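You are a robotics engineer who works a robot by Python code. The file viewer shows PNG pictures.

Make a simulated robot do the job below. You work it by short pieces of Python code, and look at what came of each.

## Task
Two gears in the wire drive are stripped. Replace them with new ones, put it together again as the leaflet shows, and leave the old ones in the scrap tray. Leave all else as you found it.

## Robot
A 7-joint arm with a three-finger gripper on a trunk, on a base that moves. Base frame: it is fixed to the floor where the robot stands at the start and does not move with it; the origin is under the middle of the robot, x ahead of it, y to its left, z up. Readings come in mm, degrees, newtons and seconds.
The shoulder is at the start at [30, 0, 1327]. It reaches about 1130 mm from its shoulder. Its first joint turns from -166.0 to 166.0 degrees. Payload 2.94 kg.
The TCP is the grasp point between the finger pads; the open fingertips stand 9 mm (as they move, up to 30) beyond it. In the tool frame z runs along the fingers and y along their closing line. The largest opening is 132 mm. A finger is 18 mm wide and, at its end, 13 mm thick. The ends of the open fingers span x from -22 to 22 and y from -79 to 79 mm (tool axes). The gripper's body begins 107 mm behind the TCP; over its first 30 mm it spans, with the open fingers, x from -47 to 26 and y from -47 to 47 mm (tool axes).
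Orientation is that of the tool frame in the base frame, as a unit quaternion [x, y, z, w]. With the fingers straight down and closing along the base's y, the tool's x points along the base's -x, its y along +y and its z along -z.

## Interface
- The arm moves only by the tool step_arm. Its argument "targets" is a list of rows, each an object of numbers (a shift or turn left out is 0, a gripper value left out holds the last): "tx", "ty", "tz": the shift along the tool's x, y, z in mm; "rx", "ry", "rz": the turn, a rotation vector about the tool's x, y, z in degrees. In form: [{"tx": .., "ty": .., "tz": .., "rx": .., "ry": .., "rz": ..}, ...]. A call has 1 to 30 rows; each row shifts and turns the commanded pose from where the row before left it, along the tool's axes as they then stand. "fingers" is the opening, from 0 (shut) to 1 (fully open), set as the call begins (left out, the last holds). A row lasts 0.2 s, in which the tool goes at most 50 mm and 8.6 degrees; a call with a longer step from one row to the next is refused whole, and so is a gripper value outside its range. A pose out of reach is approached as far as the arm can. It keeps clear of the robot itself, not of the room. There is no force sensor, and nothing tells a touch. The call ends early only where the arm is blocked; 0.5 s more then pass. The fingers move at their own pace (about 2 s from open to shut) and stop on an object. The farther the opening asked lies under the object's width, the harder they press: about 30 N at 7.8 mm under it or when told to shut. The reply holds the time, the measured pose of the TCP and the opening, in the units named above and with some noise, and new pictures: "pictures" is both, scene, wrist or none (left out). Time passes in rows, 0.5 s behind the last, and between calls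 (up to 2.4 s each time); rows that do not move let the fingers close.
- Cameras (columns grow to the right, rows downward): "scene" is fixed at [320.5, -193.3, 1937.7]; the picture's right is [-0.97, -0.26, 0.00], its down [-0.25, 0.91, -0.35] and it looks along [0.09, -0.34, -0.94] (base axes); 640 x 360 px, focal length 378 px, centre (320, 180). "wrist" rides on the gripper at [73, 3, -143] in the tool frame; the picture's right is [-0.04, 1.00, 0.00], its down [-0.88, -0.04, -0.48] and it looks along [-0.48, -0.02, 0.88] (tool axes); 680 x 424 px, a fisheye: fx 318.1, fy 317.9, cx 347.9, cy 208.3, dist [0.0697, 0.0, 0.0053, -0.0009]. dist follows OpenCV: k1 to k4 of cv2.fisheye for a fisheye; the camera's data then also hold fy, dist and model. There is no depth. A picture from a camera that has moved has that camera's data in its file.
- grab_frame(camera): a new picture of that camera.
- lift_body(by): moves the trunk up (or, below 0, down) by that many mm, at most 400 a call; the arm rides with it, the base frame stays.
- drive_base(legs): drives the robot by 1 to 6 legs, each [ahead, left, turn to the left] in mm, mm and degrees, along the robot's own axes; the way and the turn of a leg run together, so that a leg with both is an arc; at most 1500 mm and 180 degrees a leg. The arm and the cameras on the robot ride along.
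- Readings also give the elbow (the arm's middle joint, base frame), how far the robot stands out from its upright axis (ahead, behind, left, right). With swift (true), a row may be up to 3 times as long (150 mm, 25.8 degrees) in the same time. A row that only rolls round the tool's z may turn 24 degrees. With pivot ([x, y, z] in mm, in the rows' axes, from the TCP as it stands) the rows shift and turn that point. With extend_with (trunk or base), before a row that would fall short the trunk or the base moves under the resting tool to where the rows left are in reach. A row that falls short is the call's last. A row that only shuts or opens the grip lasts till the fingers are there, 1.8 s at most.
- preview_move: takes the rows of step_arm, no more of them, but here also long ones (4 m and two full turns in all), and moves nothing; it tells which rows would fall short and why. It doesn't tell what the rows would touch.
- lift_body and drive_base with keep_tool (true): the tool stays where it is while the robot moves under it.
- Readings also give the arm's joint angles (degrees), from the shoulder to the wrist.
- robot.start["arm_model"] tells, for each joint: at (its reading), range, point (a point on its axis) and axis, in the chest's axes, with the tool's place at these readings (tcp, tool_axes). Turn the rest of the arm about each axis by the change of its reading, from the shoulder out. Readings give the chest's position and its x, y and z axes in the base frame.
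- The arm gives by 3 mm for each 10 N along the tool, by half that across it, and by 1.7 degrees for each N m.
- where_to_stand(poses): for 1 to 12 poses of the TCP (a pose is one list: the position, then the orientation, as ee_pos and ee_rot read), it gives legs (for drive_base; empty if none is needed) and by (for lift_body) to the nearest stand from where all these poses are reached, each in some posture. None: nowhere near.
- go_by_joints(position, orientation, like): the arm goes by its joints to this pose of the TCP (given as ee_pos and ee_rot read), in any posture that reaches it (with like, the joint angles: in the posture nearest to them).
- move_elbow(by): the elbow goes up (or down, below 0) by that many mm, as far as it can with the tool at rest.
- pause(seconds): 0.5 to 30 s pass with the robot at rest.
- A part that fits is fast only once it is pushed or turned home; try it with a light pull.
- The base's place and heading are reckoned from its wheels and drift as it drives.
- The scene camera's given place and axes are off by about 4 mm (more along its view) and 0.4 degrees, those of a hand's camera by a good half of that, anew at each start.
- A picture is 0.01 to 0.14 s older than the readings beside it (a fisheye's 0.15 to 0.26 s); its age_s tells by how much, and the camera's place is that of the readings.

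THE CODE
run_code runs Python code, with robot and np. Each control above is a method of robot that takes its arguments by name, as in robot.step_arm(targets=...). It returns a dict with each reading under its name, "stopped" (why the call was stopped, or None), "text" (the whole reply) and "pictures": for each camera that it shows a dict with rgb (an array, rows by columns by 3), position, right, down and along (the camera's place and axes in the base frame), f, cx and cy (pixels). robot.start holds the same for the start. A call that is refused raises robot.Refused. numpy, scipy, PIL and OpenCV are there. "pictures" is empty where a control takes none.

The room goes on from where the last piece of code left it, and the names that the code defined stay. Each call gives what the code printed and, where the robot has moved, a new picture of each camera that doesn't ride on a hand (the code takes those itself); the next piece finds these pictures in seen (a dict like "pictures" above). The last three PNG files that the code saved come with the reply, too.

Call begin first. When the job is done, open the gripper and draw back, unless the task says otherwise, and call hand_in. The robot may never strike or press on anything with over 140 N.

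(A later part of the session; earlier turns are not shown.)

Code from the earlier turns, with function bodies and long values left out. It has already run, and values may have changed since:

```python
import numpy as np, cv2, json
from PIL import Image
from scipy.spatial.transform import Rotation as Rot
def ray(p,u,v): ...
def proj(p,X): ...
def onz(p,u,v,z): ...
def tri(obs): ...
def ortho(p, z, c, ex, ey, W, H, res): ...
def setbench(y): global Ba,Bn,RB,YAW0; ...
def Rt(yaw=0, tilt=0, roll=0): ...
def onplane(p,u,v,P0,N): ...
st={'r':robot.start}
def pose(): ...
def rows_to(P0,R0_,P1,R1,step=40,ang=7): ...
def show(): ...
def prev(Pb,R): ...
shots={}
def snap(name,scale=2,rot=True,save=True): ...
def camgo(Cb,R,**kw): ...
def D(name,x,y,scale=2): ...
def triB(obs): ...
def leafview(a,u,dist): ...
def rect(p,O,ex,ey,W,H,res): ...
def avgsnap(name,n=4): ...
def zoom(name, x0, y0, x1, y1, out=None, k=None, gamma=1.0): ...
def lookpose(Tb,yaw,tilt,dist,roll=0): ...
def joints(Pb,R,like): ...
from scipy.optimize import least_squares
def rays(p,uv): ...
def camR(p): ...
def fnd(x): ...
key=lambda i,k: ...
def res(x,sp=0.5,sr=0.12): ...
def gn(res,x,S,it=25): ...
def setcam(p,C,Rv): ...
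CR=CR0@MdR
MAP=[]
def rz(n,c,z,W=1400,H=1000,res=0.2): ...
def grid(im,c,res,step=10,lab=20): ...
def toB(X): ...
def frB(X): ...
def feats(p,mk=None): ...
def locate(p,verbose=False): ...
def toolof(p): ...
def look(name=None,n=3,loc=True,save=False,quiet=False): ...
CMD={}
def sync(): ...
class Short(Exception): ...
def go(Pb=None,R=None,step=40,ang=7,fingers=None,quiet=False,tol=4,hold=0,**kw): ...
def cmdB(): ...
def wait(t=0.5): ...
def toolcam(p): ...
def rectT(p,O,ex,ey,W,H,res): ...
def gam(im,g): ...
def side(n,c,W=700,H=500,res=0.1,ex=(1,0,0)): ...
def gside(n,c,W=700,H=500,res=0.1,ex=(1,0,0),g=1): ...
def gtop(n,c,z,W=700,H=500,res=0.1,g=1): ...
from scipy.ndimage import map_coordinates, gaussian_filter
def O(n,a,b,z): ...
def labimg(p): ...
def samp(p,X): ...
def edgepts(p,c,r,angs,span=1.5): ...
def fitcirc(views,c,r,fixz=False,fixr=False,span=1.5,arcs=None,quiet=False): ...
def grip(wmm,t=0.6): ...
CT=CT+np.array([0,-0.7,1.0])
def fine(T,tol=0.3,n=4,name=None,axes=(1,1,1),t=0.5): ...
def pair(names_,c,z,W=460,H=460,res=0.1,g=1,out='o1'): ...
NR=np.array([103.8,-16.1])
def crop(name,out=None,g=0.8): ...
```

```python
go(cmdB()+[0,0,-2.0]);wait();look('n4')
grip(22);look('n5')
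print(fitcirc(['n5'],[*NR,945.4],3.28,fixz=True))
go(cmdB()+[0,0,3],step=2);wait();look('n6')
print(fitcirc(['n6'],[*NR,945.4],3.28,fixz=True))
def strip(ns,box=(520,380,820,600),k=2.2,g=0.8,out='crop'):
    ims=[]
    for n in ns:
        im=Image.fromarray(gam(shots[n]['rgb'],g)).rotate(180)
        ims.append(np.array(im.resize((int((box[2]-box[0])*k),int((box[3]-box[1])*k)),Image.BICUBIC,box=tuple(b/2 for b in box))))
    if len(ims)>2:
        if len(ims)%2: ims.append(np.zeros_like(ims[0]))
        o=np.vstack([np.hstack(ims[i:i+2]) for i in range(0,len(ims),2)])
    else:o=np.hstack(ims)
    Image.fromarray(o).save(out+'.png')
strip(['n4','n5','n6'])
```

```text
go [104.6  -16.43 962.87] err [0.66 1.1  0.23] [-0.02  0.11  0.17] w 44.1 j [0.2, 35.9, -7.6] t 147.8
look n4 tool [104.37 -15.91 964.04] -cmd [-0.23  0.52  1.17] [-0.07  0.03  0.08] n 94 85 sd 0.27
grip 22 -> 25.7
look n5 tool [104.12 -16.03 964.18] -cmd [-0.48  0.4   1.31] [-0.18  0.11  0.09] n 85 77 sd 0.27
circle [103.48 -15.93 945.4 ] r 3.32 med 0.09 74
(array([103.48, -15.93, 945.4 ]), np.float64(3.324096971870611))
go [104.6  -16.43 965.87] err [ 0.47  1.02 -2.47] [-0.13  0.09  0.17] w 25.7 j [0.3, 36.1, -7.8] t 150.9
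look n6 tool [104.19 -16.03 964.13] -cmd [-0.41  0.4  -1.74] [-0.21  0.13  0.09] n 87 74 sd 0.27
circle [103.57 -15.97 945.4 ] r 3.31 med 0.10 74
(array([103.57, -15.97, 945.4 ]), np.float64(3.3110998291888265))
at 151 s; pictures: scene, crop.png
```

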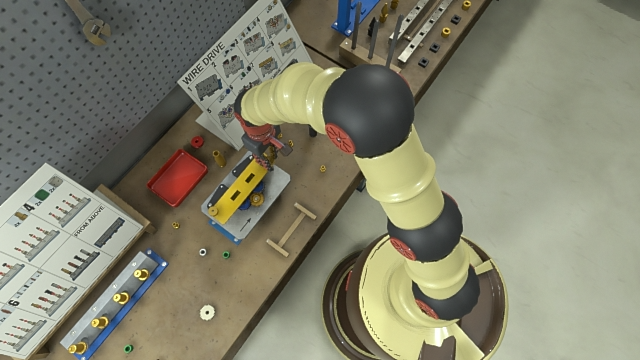

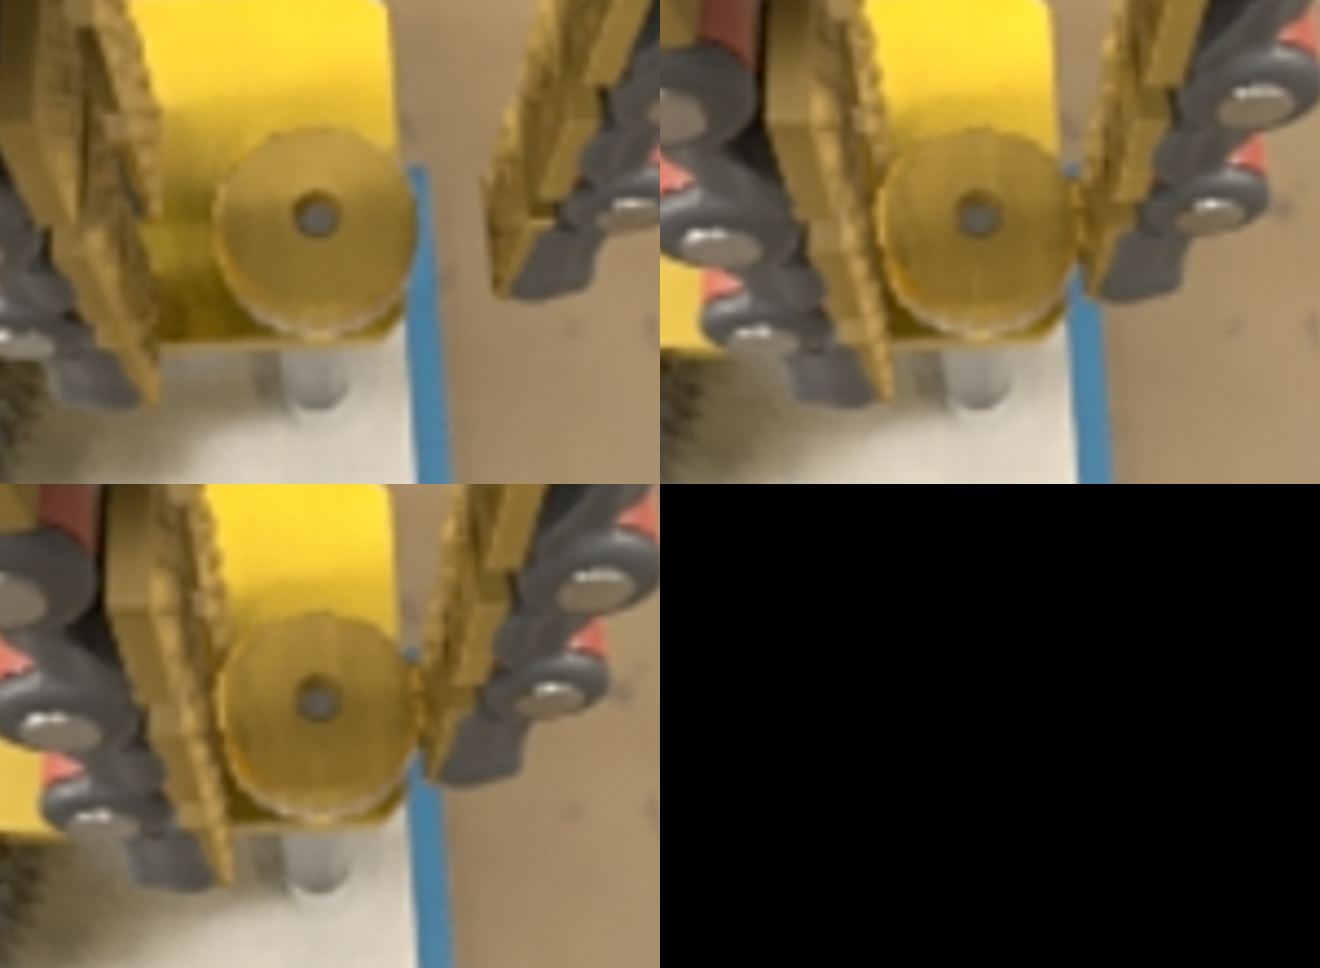

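```python
go(cmdB()+[-0.3,0,-2.0],step=2);grip(16)
YAW=0
for y in (30,60,90):
    go(None,Rt(y),ang=6,quiet=True);wait();look('u%d'%y);print(st['r']['width'],st['r']['joint angles'])
strip(['n6','u30','u60','u90'])
```

```text
go [104.3  -16.43 963.87] err [ 0.77  1.02 -0.47] [-0.13  0.09  0.17] w 25.7 j [0.3, 36.1, -7.8] t 151.9
grip 16 -> 25.7
look u30 tool [104.02 -15.94 964.3 ] -cmd [-0.28  0.49  0.43] [ 0.19 -0.11  0.08] n 107 93 sd 0.34
25.7 [28.1, 30.2, -1.4, 115.2, 0.0, 35.6, -37.5]
look u60 tool [104.09 -15.78 964.43] -cmd [-0.21  0.66  0.56] [ 0.16 -0.07 -0.1 ] n 142 127 sd 0.39
25.7 [28.1, 29.7, -0.6, 114.8, 0.1, 35.6, -67.4]
look u90 tool [103.93 -15.28 964.68] -cmd [-0.37  1.15  0.82] [-0.02  0.04  0.25] n 71 64 sd 0.51
25.7 [28.2, 29.4, 0.2, 114.2, 0.3, 35.9, -98.0]
at 159 s; pictures: scene, crop.png
```

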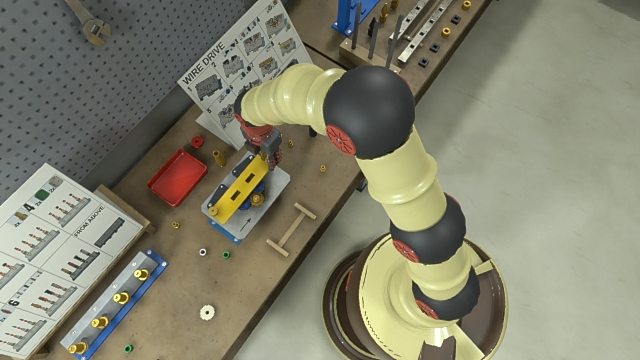

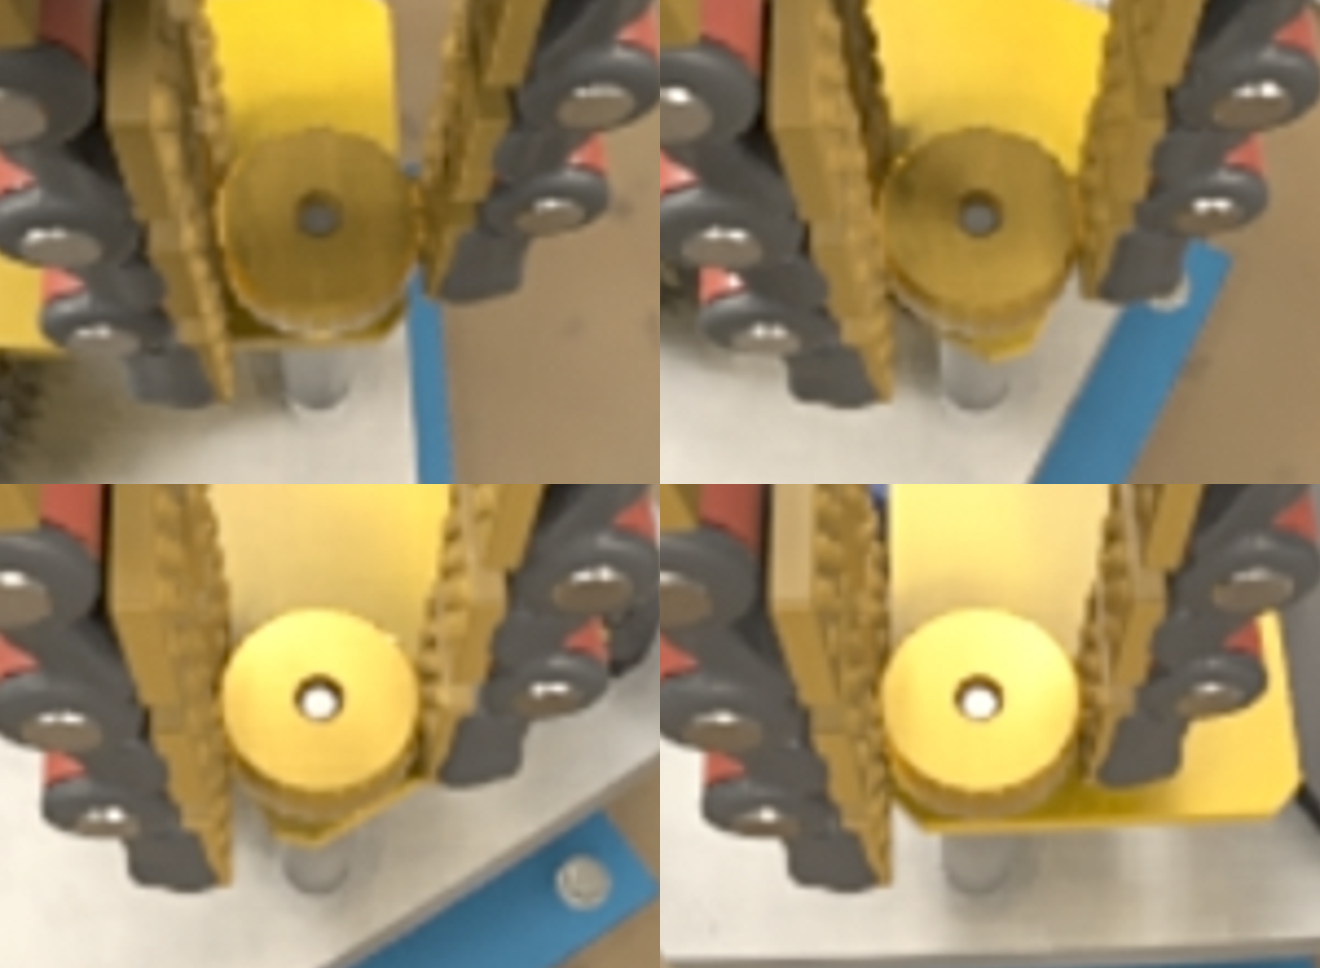

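```python
def zB(p): return toB(p['tool'][0])[2]
go(cmdB()+[0,0,2.0],step=2,quiet=True);wait();look()
for y in (120,150):
    go(cmdB()+[0,0,0.17],Rt(y),ang=6,quiet=True);wait();look('u%d'%y);print(st['r']['width'],st['r']['joint angles'])
go(cmdB()+[0,0,2.0],step=2,quiet=True);wait();look('ut')
strip(['u120','ut'])
```

```text
look None tool [104.   -15.51 964.66] -cmd [-0.3   0.93 -1.2 ] [0.04 0.06 0.27] n 77 71 sd 0.46
look u120 tool [103.96 -15.51 964.47] -cmd [-0.34  0.92 -1.56] [-0.02  0.31 -0.17] n 44 29 sd 0.44
25.7 [28.2, 28.9, 1.0, 113.8, 0.6, 36.0, -127.9]
look u150 tool [103.54 -15.66 964.28] -cmd [-0.76  0.77 -1.93] [0.18 0.01 0.01] n 30 25 sd 0.60
25.7 [28.1, 28.3, 1.9, 113.6, 0.3, 35.7, -157.6]
OFF [-0.26  1.49 -4.91] [ 0.23 -0.02 -0.03] clock: 163.8
ee_pos: [565.2, -564.0, 963.3]
ee_rot: [0.903, -0.43, 0.002, 0.0]
width: 25.7
joint angles: [28.1, 28.2, 1.9, 113.7, 0.3, 35.6, -157.6]
elbow: [312.0, -428.6, 1546.6]
joints allow a turn about the tool's z of: [330.0, -10.0]
trunk travel left (down, up): [-239.0, 301.0]
robot x, y, heading: [56.6, -308.2, -0.2]
stands out: [573.0, 270.0, 270.0, 335.0]
chest position: [64.2, -311.7, 1173.4]
chest axes: [[1.0, -0.0036, -0.006], [0.0036, 1.0, 0.0012], [0.006, -0.0012, 1.0]]
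Traceback (most recent call last):
  File "code29", line 6, in <module>
    go(cmdB()+[0,0,2.0],step=2,quiet=True);wait();look('ut')
    ~~^^^^^^^^^^^^^^^^^^^^^^^^^^^^^^^^^^^^
  File "code22", line 71, in go
    print('OFF',e,er,r['text']);raise Short()
                                ^^^^^^^^^^^^^
Short
at 164 s; pictures: scene
```

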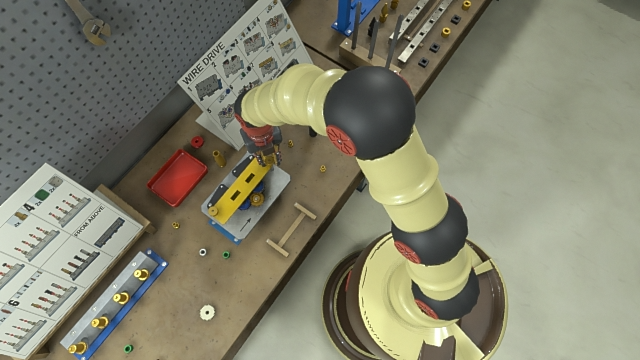

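```python
go(cmdB()+[0,0,-4.0],step=2,quiet=True,tol=6)
grip(44)
go([104.3,-16.3,985],step=15,quiet=True)
go([105,-30,995],Rt(0,0),ang=8);grip(132);look('m0')
go([105,-50,985],Rt(0,25));wait();look('m1')
go([105,-30,995],Rt(0,0))
fitcirc(['n0','n1'],[103.6,-16.1,945.3],3.28,span=1);fitcirc(['m0','m1'],[103.6,-16.1,945.3],3.28,span=1)
Image.fromarray(np.vstack([np.hstack([gside('n1',(104,-16.1,940)),gside('m1',(104,-16.1,940))]),np.hstack([gtop('n0',(104,-17),945.4),gtop('m0',(104,-17),945.4)])])).save('o1.png')
```

```text
grip 44 -> 43.6
go [105. -30. 995.] err [ 1.42  1.52 -1.1 ] [-0.34 -0.06  0.28] w 43.6 j [-0.1, 39.2, -7.7] t 171.5
grip 132 -> 132.0
look m0 tool [104.3  -29.39 994.5 ] -cmd [-0.7   0.61 -0.5 ] [-0.04 -0.07  0.27] n 147 126 sd 0.29
go [105. -50. 985.] err [1.49 0.88 0.8 ] [-0.23 -0.02  0.02] w 132.0 j [42.8, 6.3, -51.8] t 175.4
look m1 tool [103.93 -50.06 985.57] -cmd [-1.07 -0.06  0.57] [-0.17 -0.01  0.07] n 186 163 sd 0.27
go [105. -30. 995.] err [-0.11  0.5  -0.8 ] [-0.16 -0.38 -0.19] w 132.0 j [-0.3, 38.6, -7.0] t 177.3
circle [103.53 -15.9  945.34] r 3.23 med 0.11 146
circle [103.58 -15.94 945.77] r 3.19 med 0.10 137
at 177 s; pictures: scene, o1.png
```

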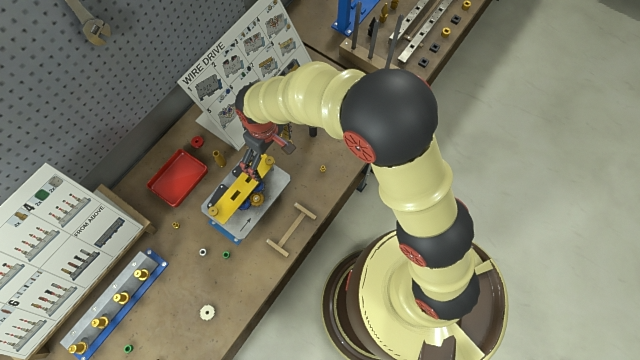

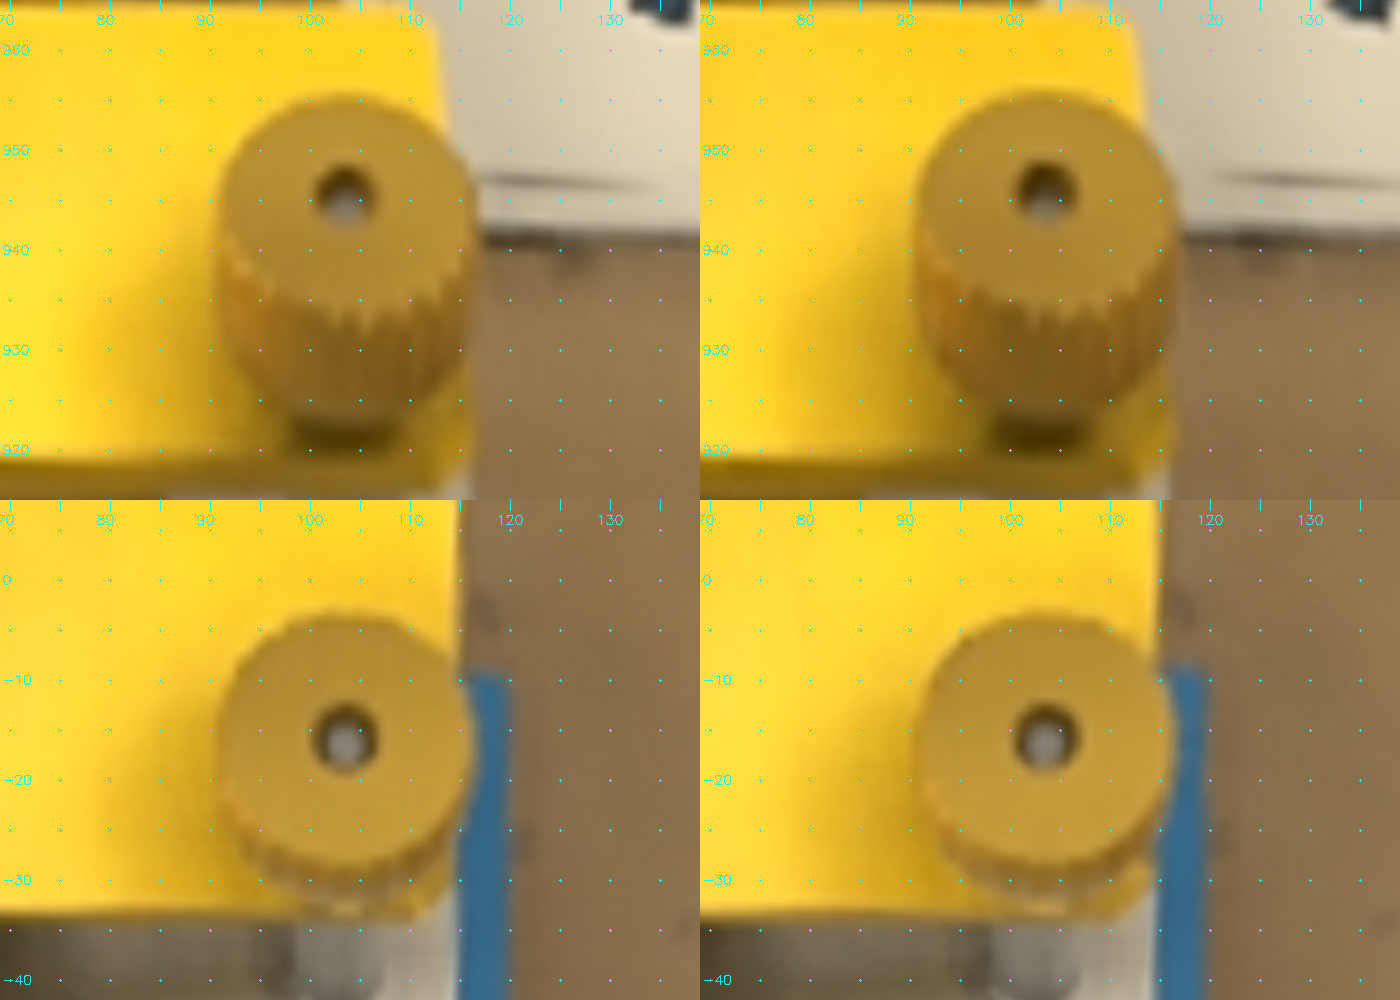

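```python
def turn(y0,y1,dz=0,ang=8,tol=6):
    n=int(np.ceil(abs(y1-y0)/150))
    for i in range(n):
        go(cmdB()+[0,0,dz/n],Rt(y0+(y1-y0)*(i+1)/n),ang=ang,quiet=True,tol=tol)
def stroke(y0,y1,pre=1.8,stepdeg=62):
    grip(16,0.4);p=look(n=1);z0=zB(p);c0=cmdB()
    go(c0+[0,0,pre],step=2,quiet=True,tol=6)
    ys=np.linspace(y0,y1,int(round(abs(y1-y0)/stepdeg))+1)
    for a,b in zip(ys[:-1],ys[1:]):
        turn(a,b,(b-a)/360);wait();p=look(n=1,quiet=True)
        print('  yaw %.0f'%b,'rise %.2f'%(zB(p)-z0),'read %.1f'%(st['r']['ee_pos'][2]-z0),toB(p['tool'][0]),'w',st['r']['width'],p.get('nin'))
    return c0,z0
grip(44)
go([*NR,985],Rt(0));turn(0,-160)
fine([*NR,975],n=2);go(cmdB()+[0,0,-10.4],step=10);fine([*NR,964.6],tol=0.4,n=3)
c0,z0=stroke(-160,150)
```

```text
grip 44 -> 44.4
go [103.8 -16.1 985. ] err [-0.42  1.76 -0.1 ] [-0.23 -0.04 -0.08] w 44.4 j [0.0, 38.8, -7.1] t 180.6
  fine err [ 0.28 -0.5  -9.85] n 58 sd 0.42
large
go [103.8 -16.1 974.6] err [1.4  0.63 0.  ] [-0.36 -0.01  0.21] w 44.4 j [0.0, 37.8, 152.4] t 187.7
  fine err [ 0.15 -0.78 -9.93] n 50 sd 0.42
large
Traceback (most recent call last):
  File "code31", line 17, in <module>
    c0,z0=stroke(-160,150)
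          ~~~~~~^^^^^^^^^^
  File "code31", line 7, in stroke
    grip(16,0.4);p=look(n=1);z0=zB(p);c0=cmdB()
    ~~~~^^^^^^^^
  File "code25", line 44, in grip
    if t: wait(t)
          ~~~~^^^
  File "code22", line 74, in wait
    def wait(t=0.5): st['r']=robot.pause(seconds=t)
                             ~~~~~~~~~~~^^^^^^^^^^^
Refused: 0.4 is not a number from 0.5 to 30
at 189 s; pictures: scene
```

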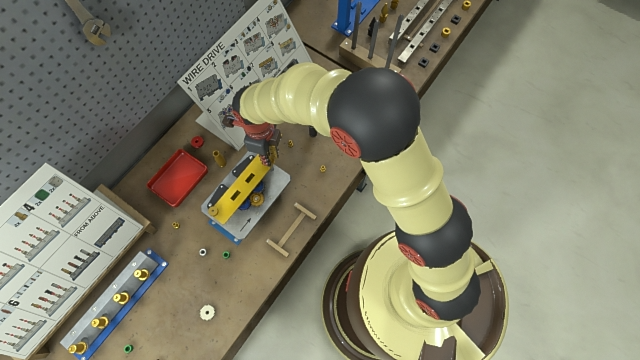

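```python
def wait(t=0.5): st['r']=robot.pause(seconds=max(0.5,t))
wait();print(st['r']['width'])
grip(44)
go([*NR,964.6],step=10);p=fine([*NR,964.6],tol=0.4,n=3,name='a')
assert np.abs(toB(p['tool'][0])-[*NR,964.6]).max()<1
c0,z0=stroke(-160,150)
look('b',quiet=True);strip(['a','b'])
```

```text
16.2
grip 44 -> 44.3
go [103.8 -16.1 964.6] err [-0.47  0.78 -1.  ] [-0.47 -0.05  0.44] w 44.3 j [0.1, 36.8, 152.3] t 191.9
  fine err [ 0.37 -0.98 -0.13] n 39 sd 0.44
  fine err [ 0.26  0.47 -0.17] n 42 sd 0.45
  fine err [-0.21  0.3  -0.37] n 43 sd 0.44
grip 16 -> 25.9
look None tool [103.87 -16.22 963.83] -cmd [-0.57  0.39 -0.47] [ 0.12 -0.03  0.32] n 55 43 sd 0.43
  yaw -98 rise 0.06 read -0.9 [104.18 -16.14 963.89] w 25.9 53
  yaw -36 rise 0.35 read -1.2 [103.82 -15.73 964.18] w 25.9 55
  yaw 26 rise 0.65 read -1.0 [103.49 -15.61 964.48] w 25.9 89
  yaw 88 rise 1.04 read 0.2 [103.67 -16.07 964.87] w 25.9 70
  yaw 150 rise 0.75 read 0.4 [103.86 -16.05 964.58] w 25.9 28
at 209 s; pictures: scene, crop.png
```

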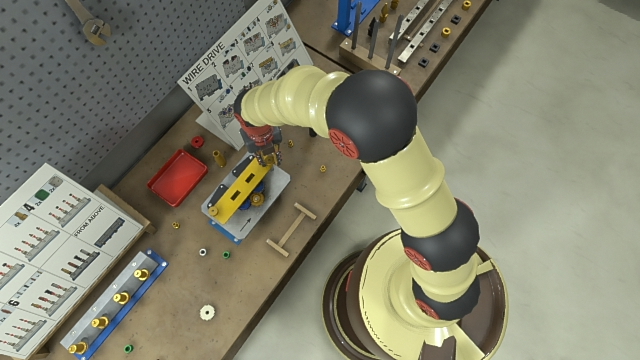

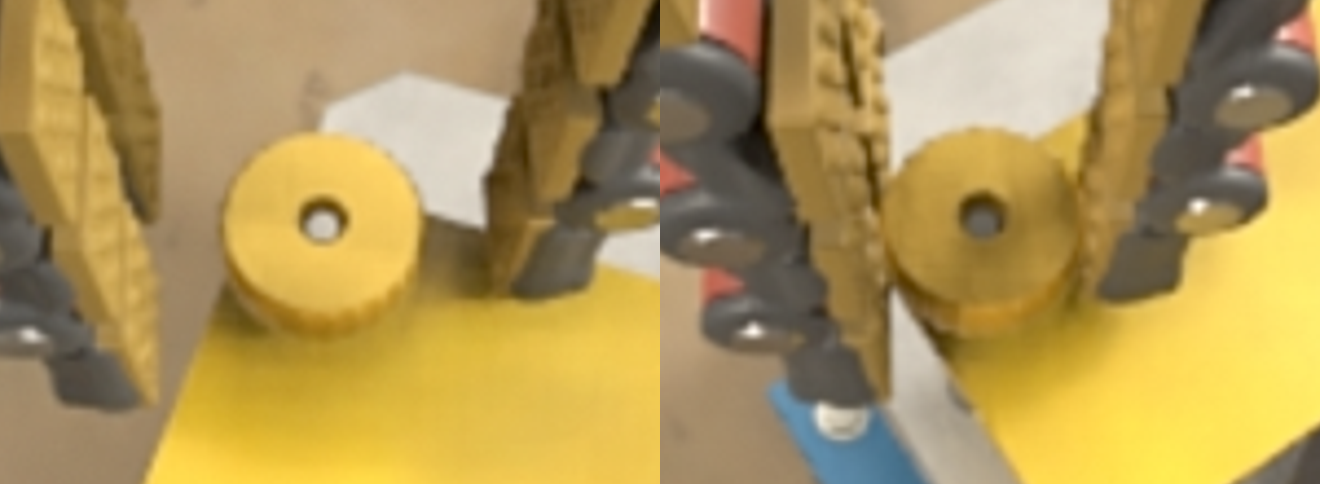

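```python
def stroke(y0,y1,pre=2.5,stepdeg=62):
    grip(16);p=look(n=1,quiet=True);z0=zB(p);c0=cmdB()
    go(c0+[0,0,pre],step=2,quiet=True,tol=7)
    ys=np.linspace(y0,y1,int(round(abs(y1-y0)/stepdeg))+1)
    for a,b in zip(ys[:-1],ys[1:]):
        turn(a,b,(b-a)/360,tol=7);wait();p=look(n=1,quiet=True)
        rise=zB(p)-z0
        print('  yaw %.0f'%b,'rise %.2f'%rise,'read %.1f'%(st['r']['ee_pos'][2]-z0),toB(p['tool'][0]),'w',st['r']['width'],p.get('nin'))
        if rise>(b-y0)/360+1.5: return True,b
    go(cmdB()-[0,0,pre],step=2,quiet=True,tol=7)
    return False,y1
go(cmdB()-[0,0,1.8],step=2,quiet=True,tol=7)
tot=460
for k in range(2):
    grip(40);turn(150,-160,ang=8.5);wait()
    free,y=stroke(-160,150);tot+=y+160;print('total',tot,free)
    if free:break
look('b');strip(['a','b'])
```

```text
grip 40 -> 39.3
grip 16 -> 25.7
  yaw -98 rise 0.10 read 0.8 [104.14 -16.08 964.17] w 25.7 54
  yaw -36 rise 0.53 read 1.0 [104.03 -15.76 964.6 ] w 25.7 52
  yaw 26 rise 0.63 read -0.9 [103.73 -15.58 964.7 ] w 25.7 87
  yaw 88 rise 1.04 read -0.7 [103.66 -15.85 965.11] w 25.7 69
  yaw 150 rise 0.91 read -0.2 [103.49 -16.06 964.98] w 25.7 30
total 770 False
grip 40 -> 39.3
grip 16 -> 25.6
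  yaw -98 rise 0.07 read -0.7 [104.27 -16.24 964.05] w 25.6 61
  yaw -36 rise 0.35 read -0.6 [104.15 -15.73 964.33] w 25.6 53
  yaw 26 rise 0.57 read -0.4 [103.68 -15.38 964.56] w 25.6 88
  yaw 88 rise 0.86 read -1.2 [103.52 -15.83 964.85] w 25.6 73
  yaw 150 rise 0.82 read 1.3 [103.42 -16.21 964.8 ] w 25.6 31
total 1080 False
look b tool [103.26 -16.26 964.69] -cmd [-1.18  0.35 -2.2 ] [-0.04  0.08  0.07] n 32 30 sd 0.55
at 261 s; pictures: scene, crop.png
```

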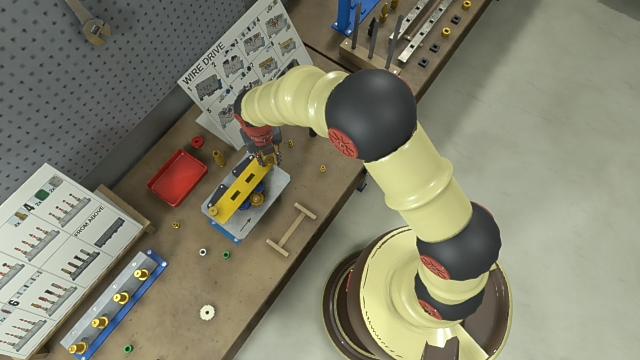

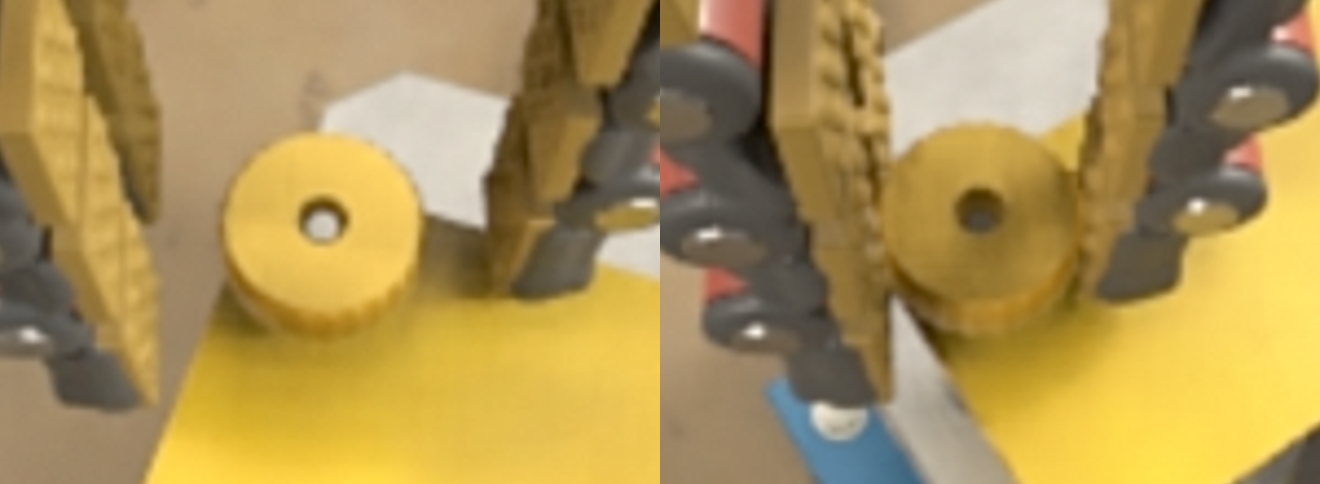

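```python
grip(44);look()
go([104.3,-16.3,985],step=15,quiet=True)
go([105,-30,995],Rt(0,0),ang=8);grip(100);look('m2')
go([105,-50,985],Rt(0,20));wait();look('m3')
go([105,-30,995],Rt(0,0));print(st['r']['text'])
fitcirc(['m2','m3'],[103.6,-16.1,947],3.28,span=1.5)
Image.fromarray(np.vstack([np.hstack([gside('n1',(104,-16.1,940)),gside('m3',(104,-16.1,940))]),np.hstack([gtop('n0',(104,-17),945.4),gtop('m2',(104,-17),945.4)])])).save('o1.png')
```

```text
grip 44 -> 44.5
look None tool [104.48 -16.22 964.34] -cmd [ 0.05  0.39 -2.54] [-0.11  0.11  0.07] n 35 29 sd 0.58
go [105. -30. 995.] err [ 0.26  0.64 -4.8 ] [-0.34 -0.06  0.05] w 44.5 j [0.1, 40.0, -7.8] t 267.5
OFF [ 0.26  0.64 -4.8 ] [-0.34 -0.06  0.05] clock: 267.5
ee_pos: [551.3, -560.0, 990.2]
ee_rot: [0.181, 0.984, 0.0, -0.003]
width: 44.5
joint angles: [28.3, 13.3, 25.9, 100.8, 0.1, 40.0, -7.8]
elbow: [286.6, -417.0, 1550.9]
joints allow a turn about the tool's z of: [180.0, -160.0]
trunk travel left (down, up): [-251.0, 289.0]
robot x, y, heading: [56.6, -308.2, -0.2]
stands out: [561.0, 270.0, 270.0, 310.0]
chest position: [62.7, -311.5, 1186.4]
chest axes: [[1.0, -0.0036, -0.004], [0.0036, 1.0, 0.0009], [0.004, -0.001, 1.0]]
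Traceback (most recent call last):
  File "code34", line 4, in <module>
    go([105,-30,995],Rt(0,0),ang=8);grip(100);look('m2')
    ~~^^^^^^^^^^^^^^^^^^^^^^^^^^^^^
  File "code22", line 71, in go
    print('OFF',e,er,r['text']);raise Short()
                                ^^^^^^^^^^^^^
Short
at 268 s; pictures: scene
```

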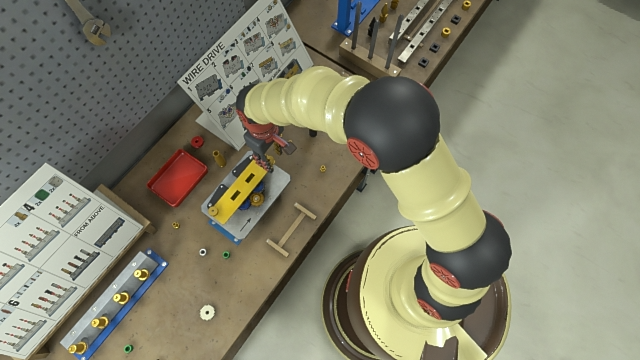

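```python
def resync(p=None,rot=False):
    if p is None: wait();p=look(n=2)
    CMD['P']=p['tool'][0].copy()
    if rot: CMD['R']=p['tool'][1].copy()
    return p
grip(100);resync(look('m2'))
go([105,-50,985],Rt(0,20));wait();look('m3')
go([105,-30,995],Rt(0,0));wait();look()
fitcirc(['m2','m3'],[103.6,-16.1,947],3.28,span=1.5)
Image.fromarray(np.vstack([np.hstack([gside('n1',(104,-16.1,940)),gside('m3',(104,-16.1,940))]),np.hstack([gtop('n0',(104,-17),945.4),gtop('m2',(104,-17),945.4)])])).save('o1.png')
```

```text
grip 100 -> 100.2
look m2 tool [104.55 -29.25 991.43] -cmd [-0.45  0.75 -3.57] [-0.1  -0.06  0.2 ] n 136 111 sd 0.30
go [105. -50. 985.] err [ 0.46  1.34 -0.5 ] [ 0.02  0.07 -0.04] w 100.2 j [15.8, 12.9, -24.5] t 270.7
look m3 tool [104.6  -50.29 985.55] -cmd [-0.4  -0.29  0.55] [0.01 0.11 0.05] n 168 148 sd 0.29
go [105. -30. 995.] err [ 1.08 -0.11  0.7 ] [-0.2  -0.15  0.39] w 100.2 j [-0.1, 41.0, -7.9] t 272.3
look None tool [104.96 -30.6  995.51] -cmd [-0.04 -0.6   0.51] [-0.2  -0.04  0.25] n 140 115 sd 0.29
circle [103.6  -15.95 948.25] r 2.99 med 0.09 146
at 273 s; pictures: scene, o1.png
```

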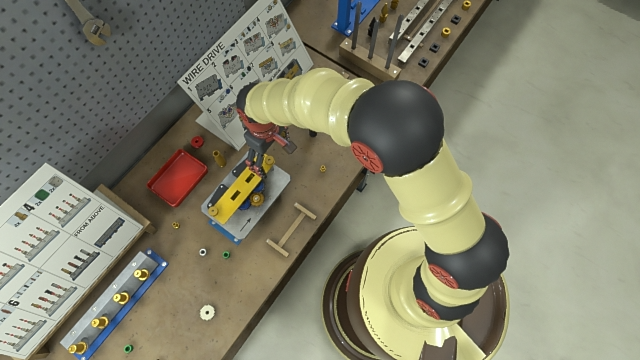

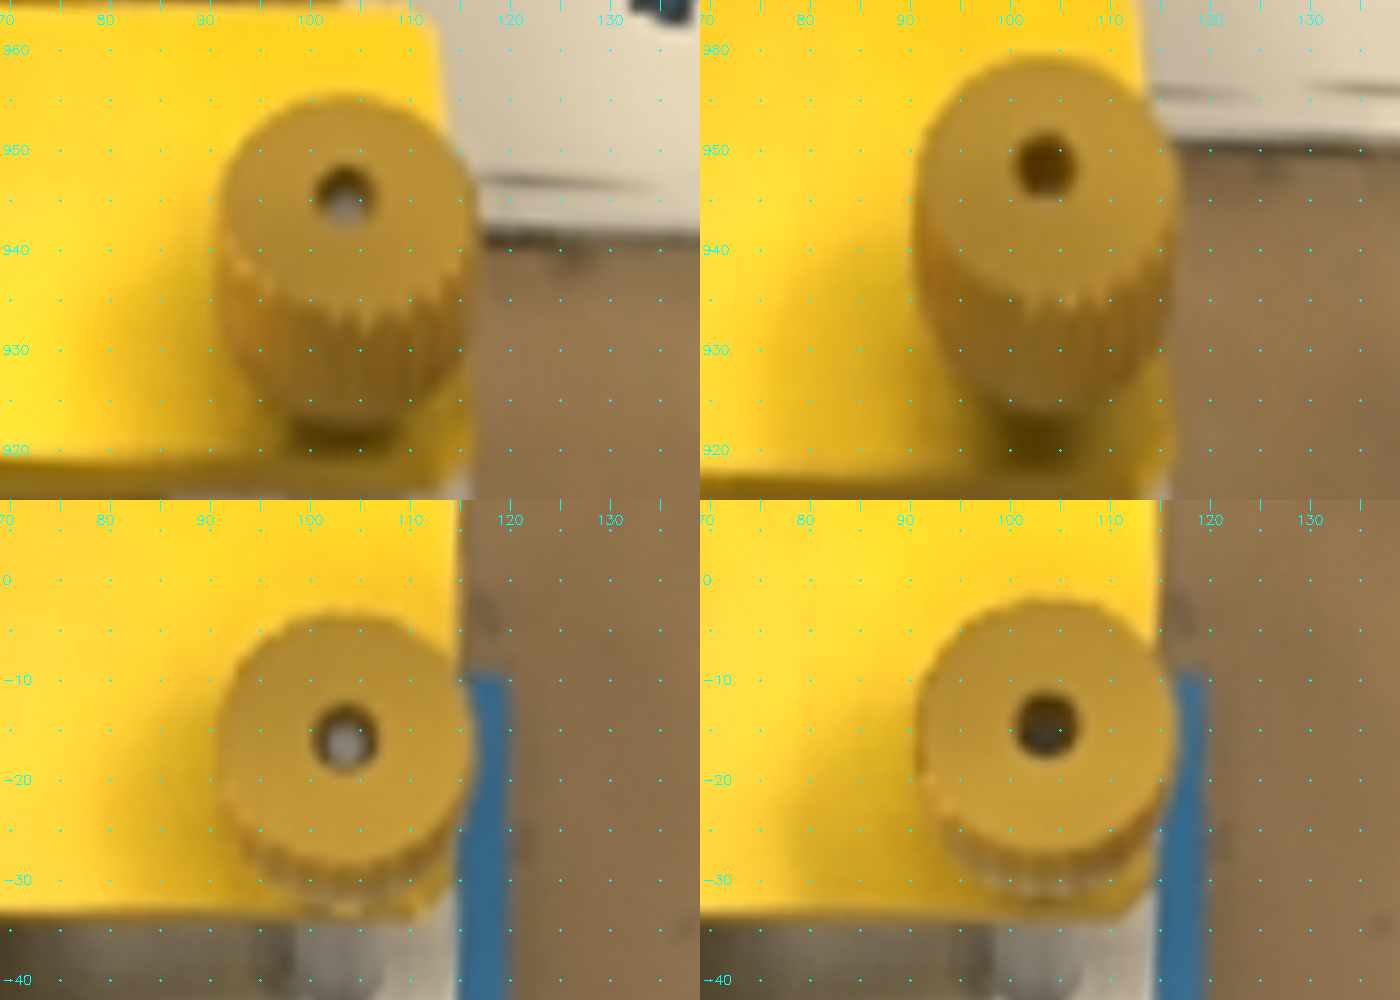

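```python
def at(T,tol=0.4,n=3,name=None,step=10):
    go(T,step=step,quiet=True,tol=6);p=fine(T,tol=tol,n=n,name=name)
    e=toB(p['tool'][0])-T
    assert np.abs(e).max()<1.5,e
    CMD['P']=p['tool'][0].copy()
    return p
def unscrew(Nn,tot,kmax,ylast=150,y0=-160,y1=150):
    for k in range(kmax):
        grip(40);turn(ylast,y0,ang=8.5);ylast=y1
        at([*Nn,964.5+tot/360],tol=0.5,n=2)
        free,y=stroke(y0,y1);tot+=y-y0;print('total',tot,free)
        if free:return True,tot,y
    return False,tot,y1
grip(40);go([*NR,985],Rt(0));at([*NR,968])
free,tot,y=unscrew(NR,1080,3,ylast=0)
look('b');strip(['a','b'])
```

```text
grip 40 -> 39.5
go [103.8 -16.1 985. ] err [1.39 0.1  0.2 ] [0.   0.   0.17] w 39.5 j [0.0, 40.7, -7.6] t 275.3
  fine err [-0.06  1.29 -1.1 ] n 84 sd 0.28
  fine err [-0.66 -0.18  0.66] n 81 sd 0.28
  fine err [ 0.83 -0.46 -0.12] n 80 sd 0.27
grip 40 -> 39.5
  fine err [-0.75 -1.1   0.09] n 47 sd 0.43
  fine err [-0.33 -0.2  -0.02] n 39 sd 0.44
grip 16 -> 25.6
  yaw -98 rise 2.23 read 2.8 [103.63 -15.95 970.16] w 25.6 61
total 1142.0 True
look b tool [103.58 -16.05 970.17] -cmd [-0.55 -0.15 -0.02] [-0.06 -0.47  0.37] n 69 59 sd 0.44
at 291 s; pictures: scene, crop.png
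```

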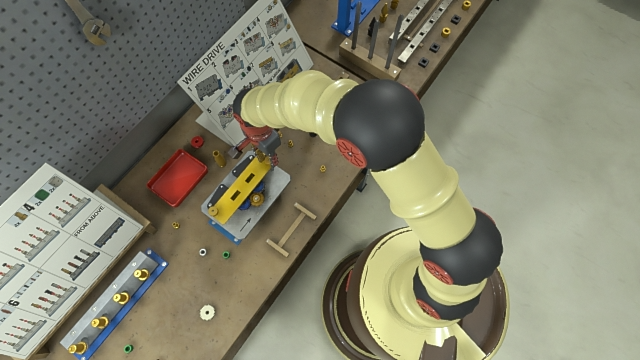

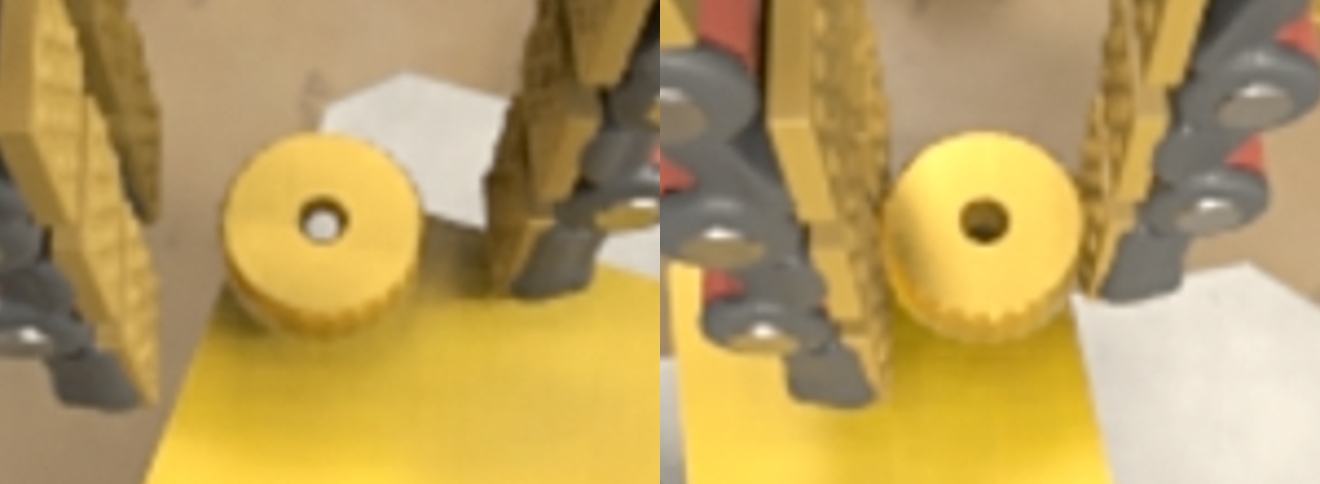

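```python
go(cmdB()+[0,0,20],step=5);wait();look('a')
go([104,-60,1010],Rt(0,0));wait();look('b')
strip(['a','b'])
ims=[grid(rect(shots['c1'],[0,-80,800],[1,0,0],[0,1,0],1500,600,0.6),(0,-80),0.6,20,40)]
Image.fromarray(np.vstack(ims)).save('o1.png')
XM=toB(np.array([m[0] for m in MAP]));s_=XM[(XM[:,2]<803.5)&(XM[:,2]>795)]
A=np.c_[s_[:,:2],np.ones(len(s_))];print(len(s_),np.linalg.lstsq(A,s_[:,2],rcond=None)[0]*[1000,1000,1],np.median(s_[:,2]))
```

```text
go [104.13 -15.9  990.19] err [-0.56 -0.08  0.11] [-0.05 -0.25  0.08] w 25.6 j [-0.4, 41.4, 91.1] t 292.6
look a tool [103.57 -16.32 989.78] -cmd [-0.57 -0.43 -0.41] [-0.09 -0.29  0.13] n 71 61 sd 0.45
go [ 104.  -60. 1010.] err [-1.18  0.59 -0.8 ] [-0.02  0.11 -0.19] w 25.6 j [0.3, 41.1, -8.0] t 296.6
look b tool [ 103.22  -60.3  1009.94] -cmd [-0.78 -0.3  -0.06] [-0.09  0.16 -0.2 ] n 106 97 sd 0.33
80 [  0.82  -0.6  800.69] 800.9439664770314
at 297 s; pictures: scene, crop.png, o1.png
```

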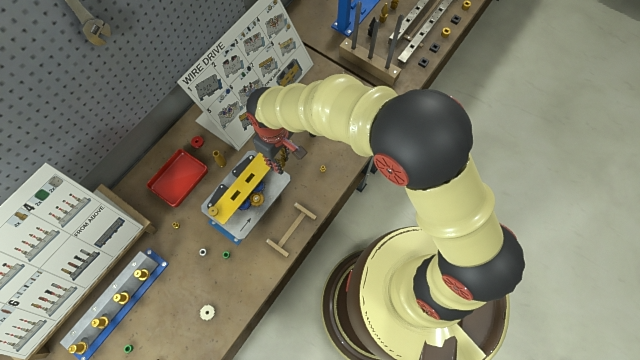

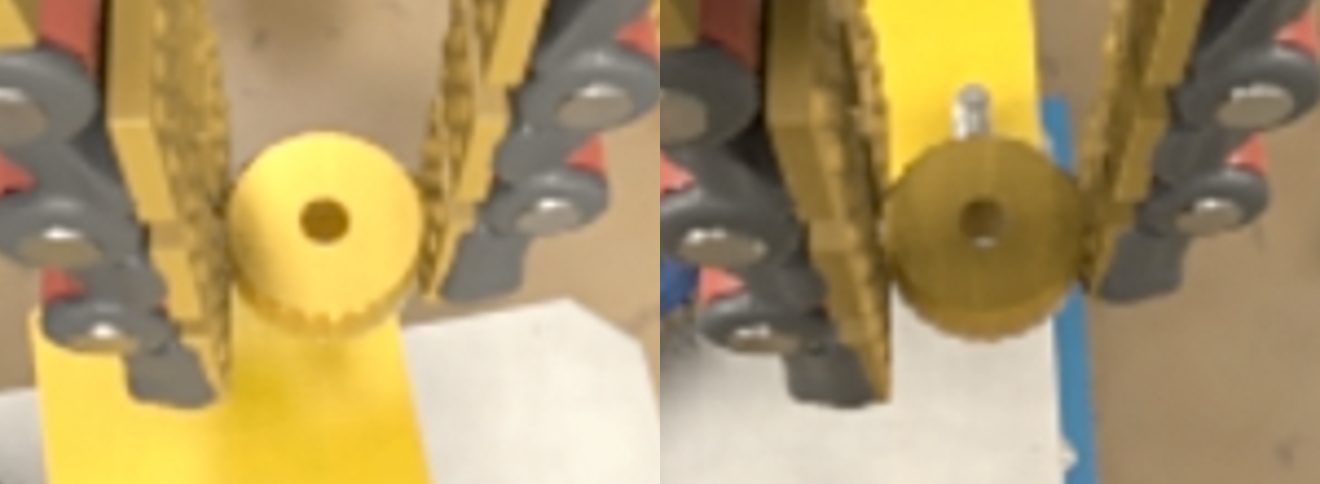

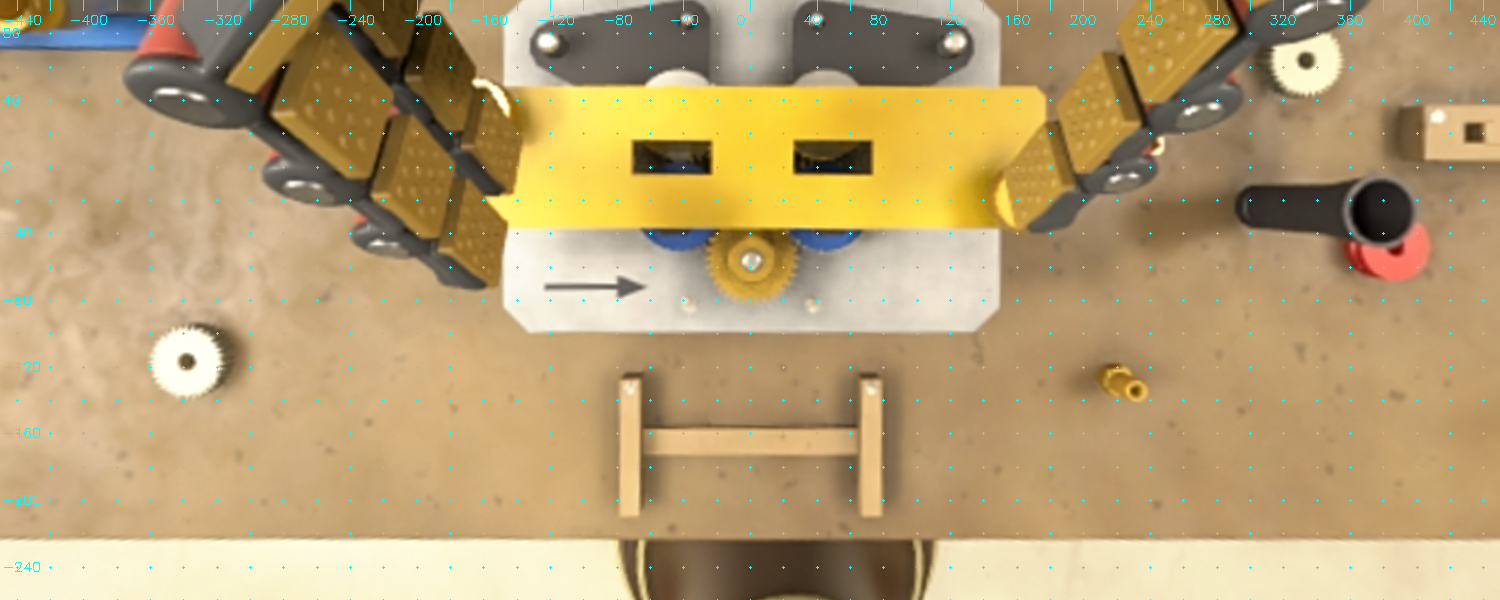

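```python
def held(p,z,r,c=(0,0),span=1.5,arcs=None,quiet=False):
    # centre of a circle on the held part, in tool x,y, for tool depth z
    q=dict(p);Rm=Rt(0);P=frB([0,0,1000]);setcam(q,P+Rm@CT,Rm@CR);q.pop('lab',None);shots['_h']=q
    cc,rr=fitcirc(['_h'],[-c[1],-c[0],1000-z],r,fixz=True,span=span,arcs=arcs,quiet=True)
    if not quiet: print('held x %.2f y %.2f r %.2f'%(-cc[1],-cc[0],rr))
    return np.array([-cc[1],-cc[0]]),rr
held(shots['b'],19.4,3.2)
PN1=np.array([175,-172]);PN2=np.array([255,-172])
prev([*PN1,850],Rt(0))
go([*PN1,1000],Rt(0));go([*PN1,860],step=30);wait();p=look('a',save=True)
```

```text
held x 0.17 y 0.29 r 2.79
every row is in reach
go [ 175. -172. 1000.] err [ 0.47 -2.25 -1.5 ] [ 0.13 -0.09  0.28] w 25.6 j [0.0, 34.4, -20.6] t 298.8
go [ 175. -172.  860.] err [ 0.31 -0.16 -1.7 ] [ 0.02 -0.11  0.17] w 25.6 j [-0.1, 17.2, -20.3] t 300.8
look a tool [ 174.33 -172.24  859.04] -cmd [-0.67 -0.24 -0.96] [ 0.18 -0.18  0.31] n 8 5 sd 0.66
at 301 s; pictures: scene, a.png
```

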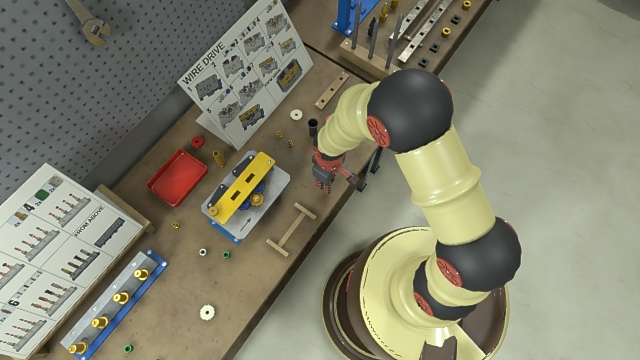

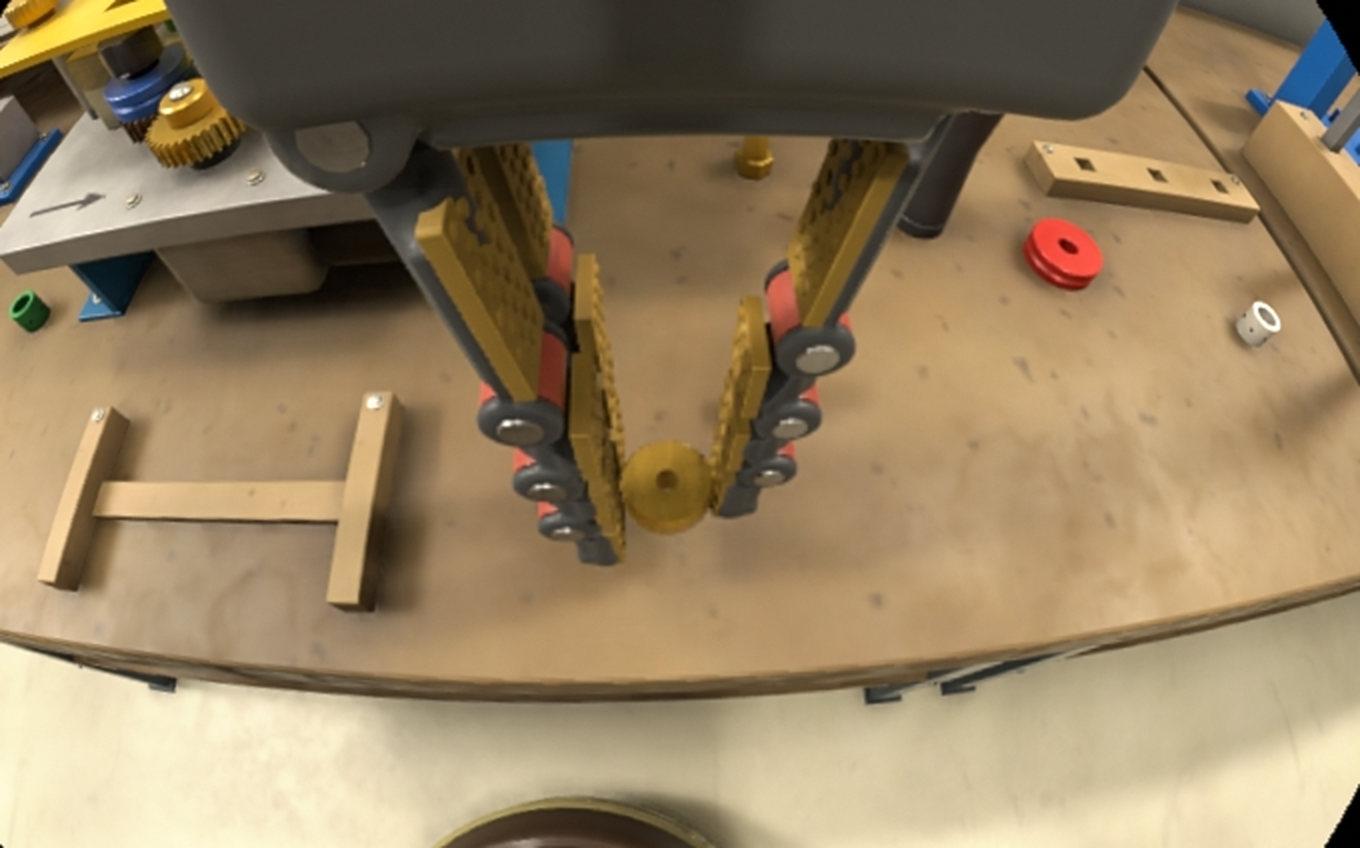

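```python
def setdown(xy,zc,over=1.5,wopen=44,up=30):
    go([*xy,zc+8],step=12,quiet=True);wait();p=look(n=2,quiet=True)
    dz=0.5*(zB(p)+st['r']['ee_pos'][2]+0.0)-(zc+8);print('z off %.2f'%dz,p.get('nin'))
    go([*xy,zc-over-dz],step=3,quiet=True,tol=6);wait();p=look('down',n=2)
    grip(wopen);look('rel',n=2)
    go(cmdB()+[0,0,up],step=10,quiet=True,tol=6)
setdown(PN1,834.0);wait();look('a')
fitcirc(['a'],[*PN1,814.7],3.1,fixz=True,span=2)
strip(['down','rel','a'],box=(500,380,840,640),k=2)
```

```text
z off -1.29 6
look down tool [ 174.69 -171.84  834.25] -cmd [-0.31  0.16  0.46] [ 0.08 -0.14  0.28] n 11 7 sd 0.55
grip 44 -> 43.8
look rel tool [ 174.91 -172.16  833.66] -cmd [-0.09 -0.16 -0.13] [ 0.02 -0.14  0.31] n 9 7 sd 0.56
look a tool [ 174.12 -172.54  863.83] -cmd [-0.88 -0.54  0.04] [ 0.18 -0.18  0.36] n 7 6 sd 0.68
circle [ 174.61 -172.52  814.7 ] r 3.13 med 0.09 74
at 308 s; pictures: scene, crop.png
```

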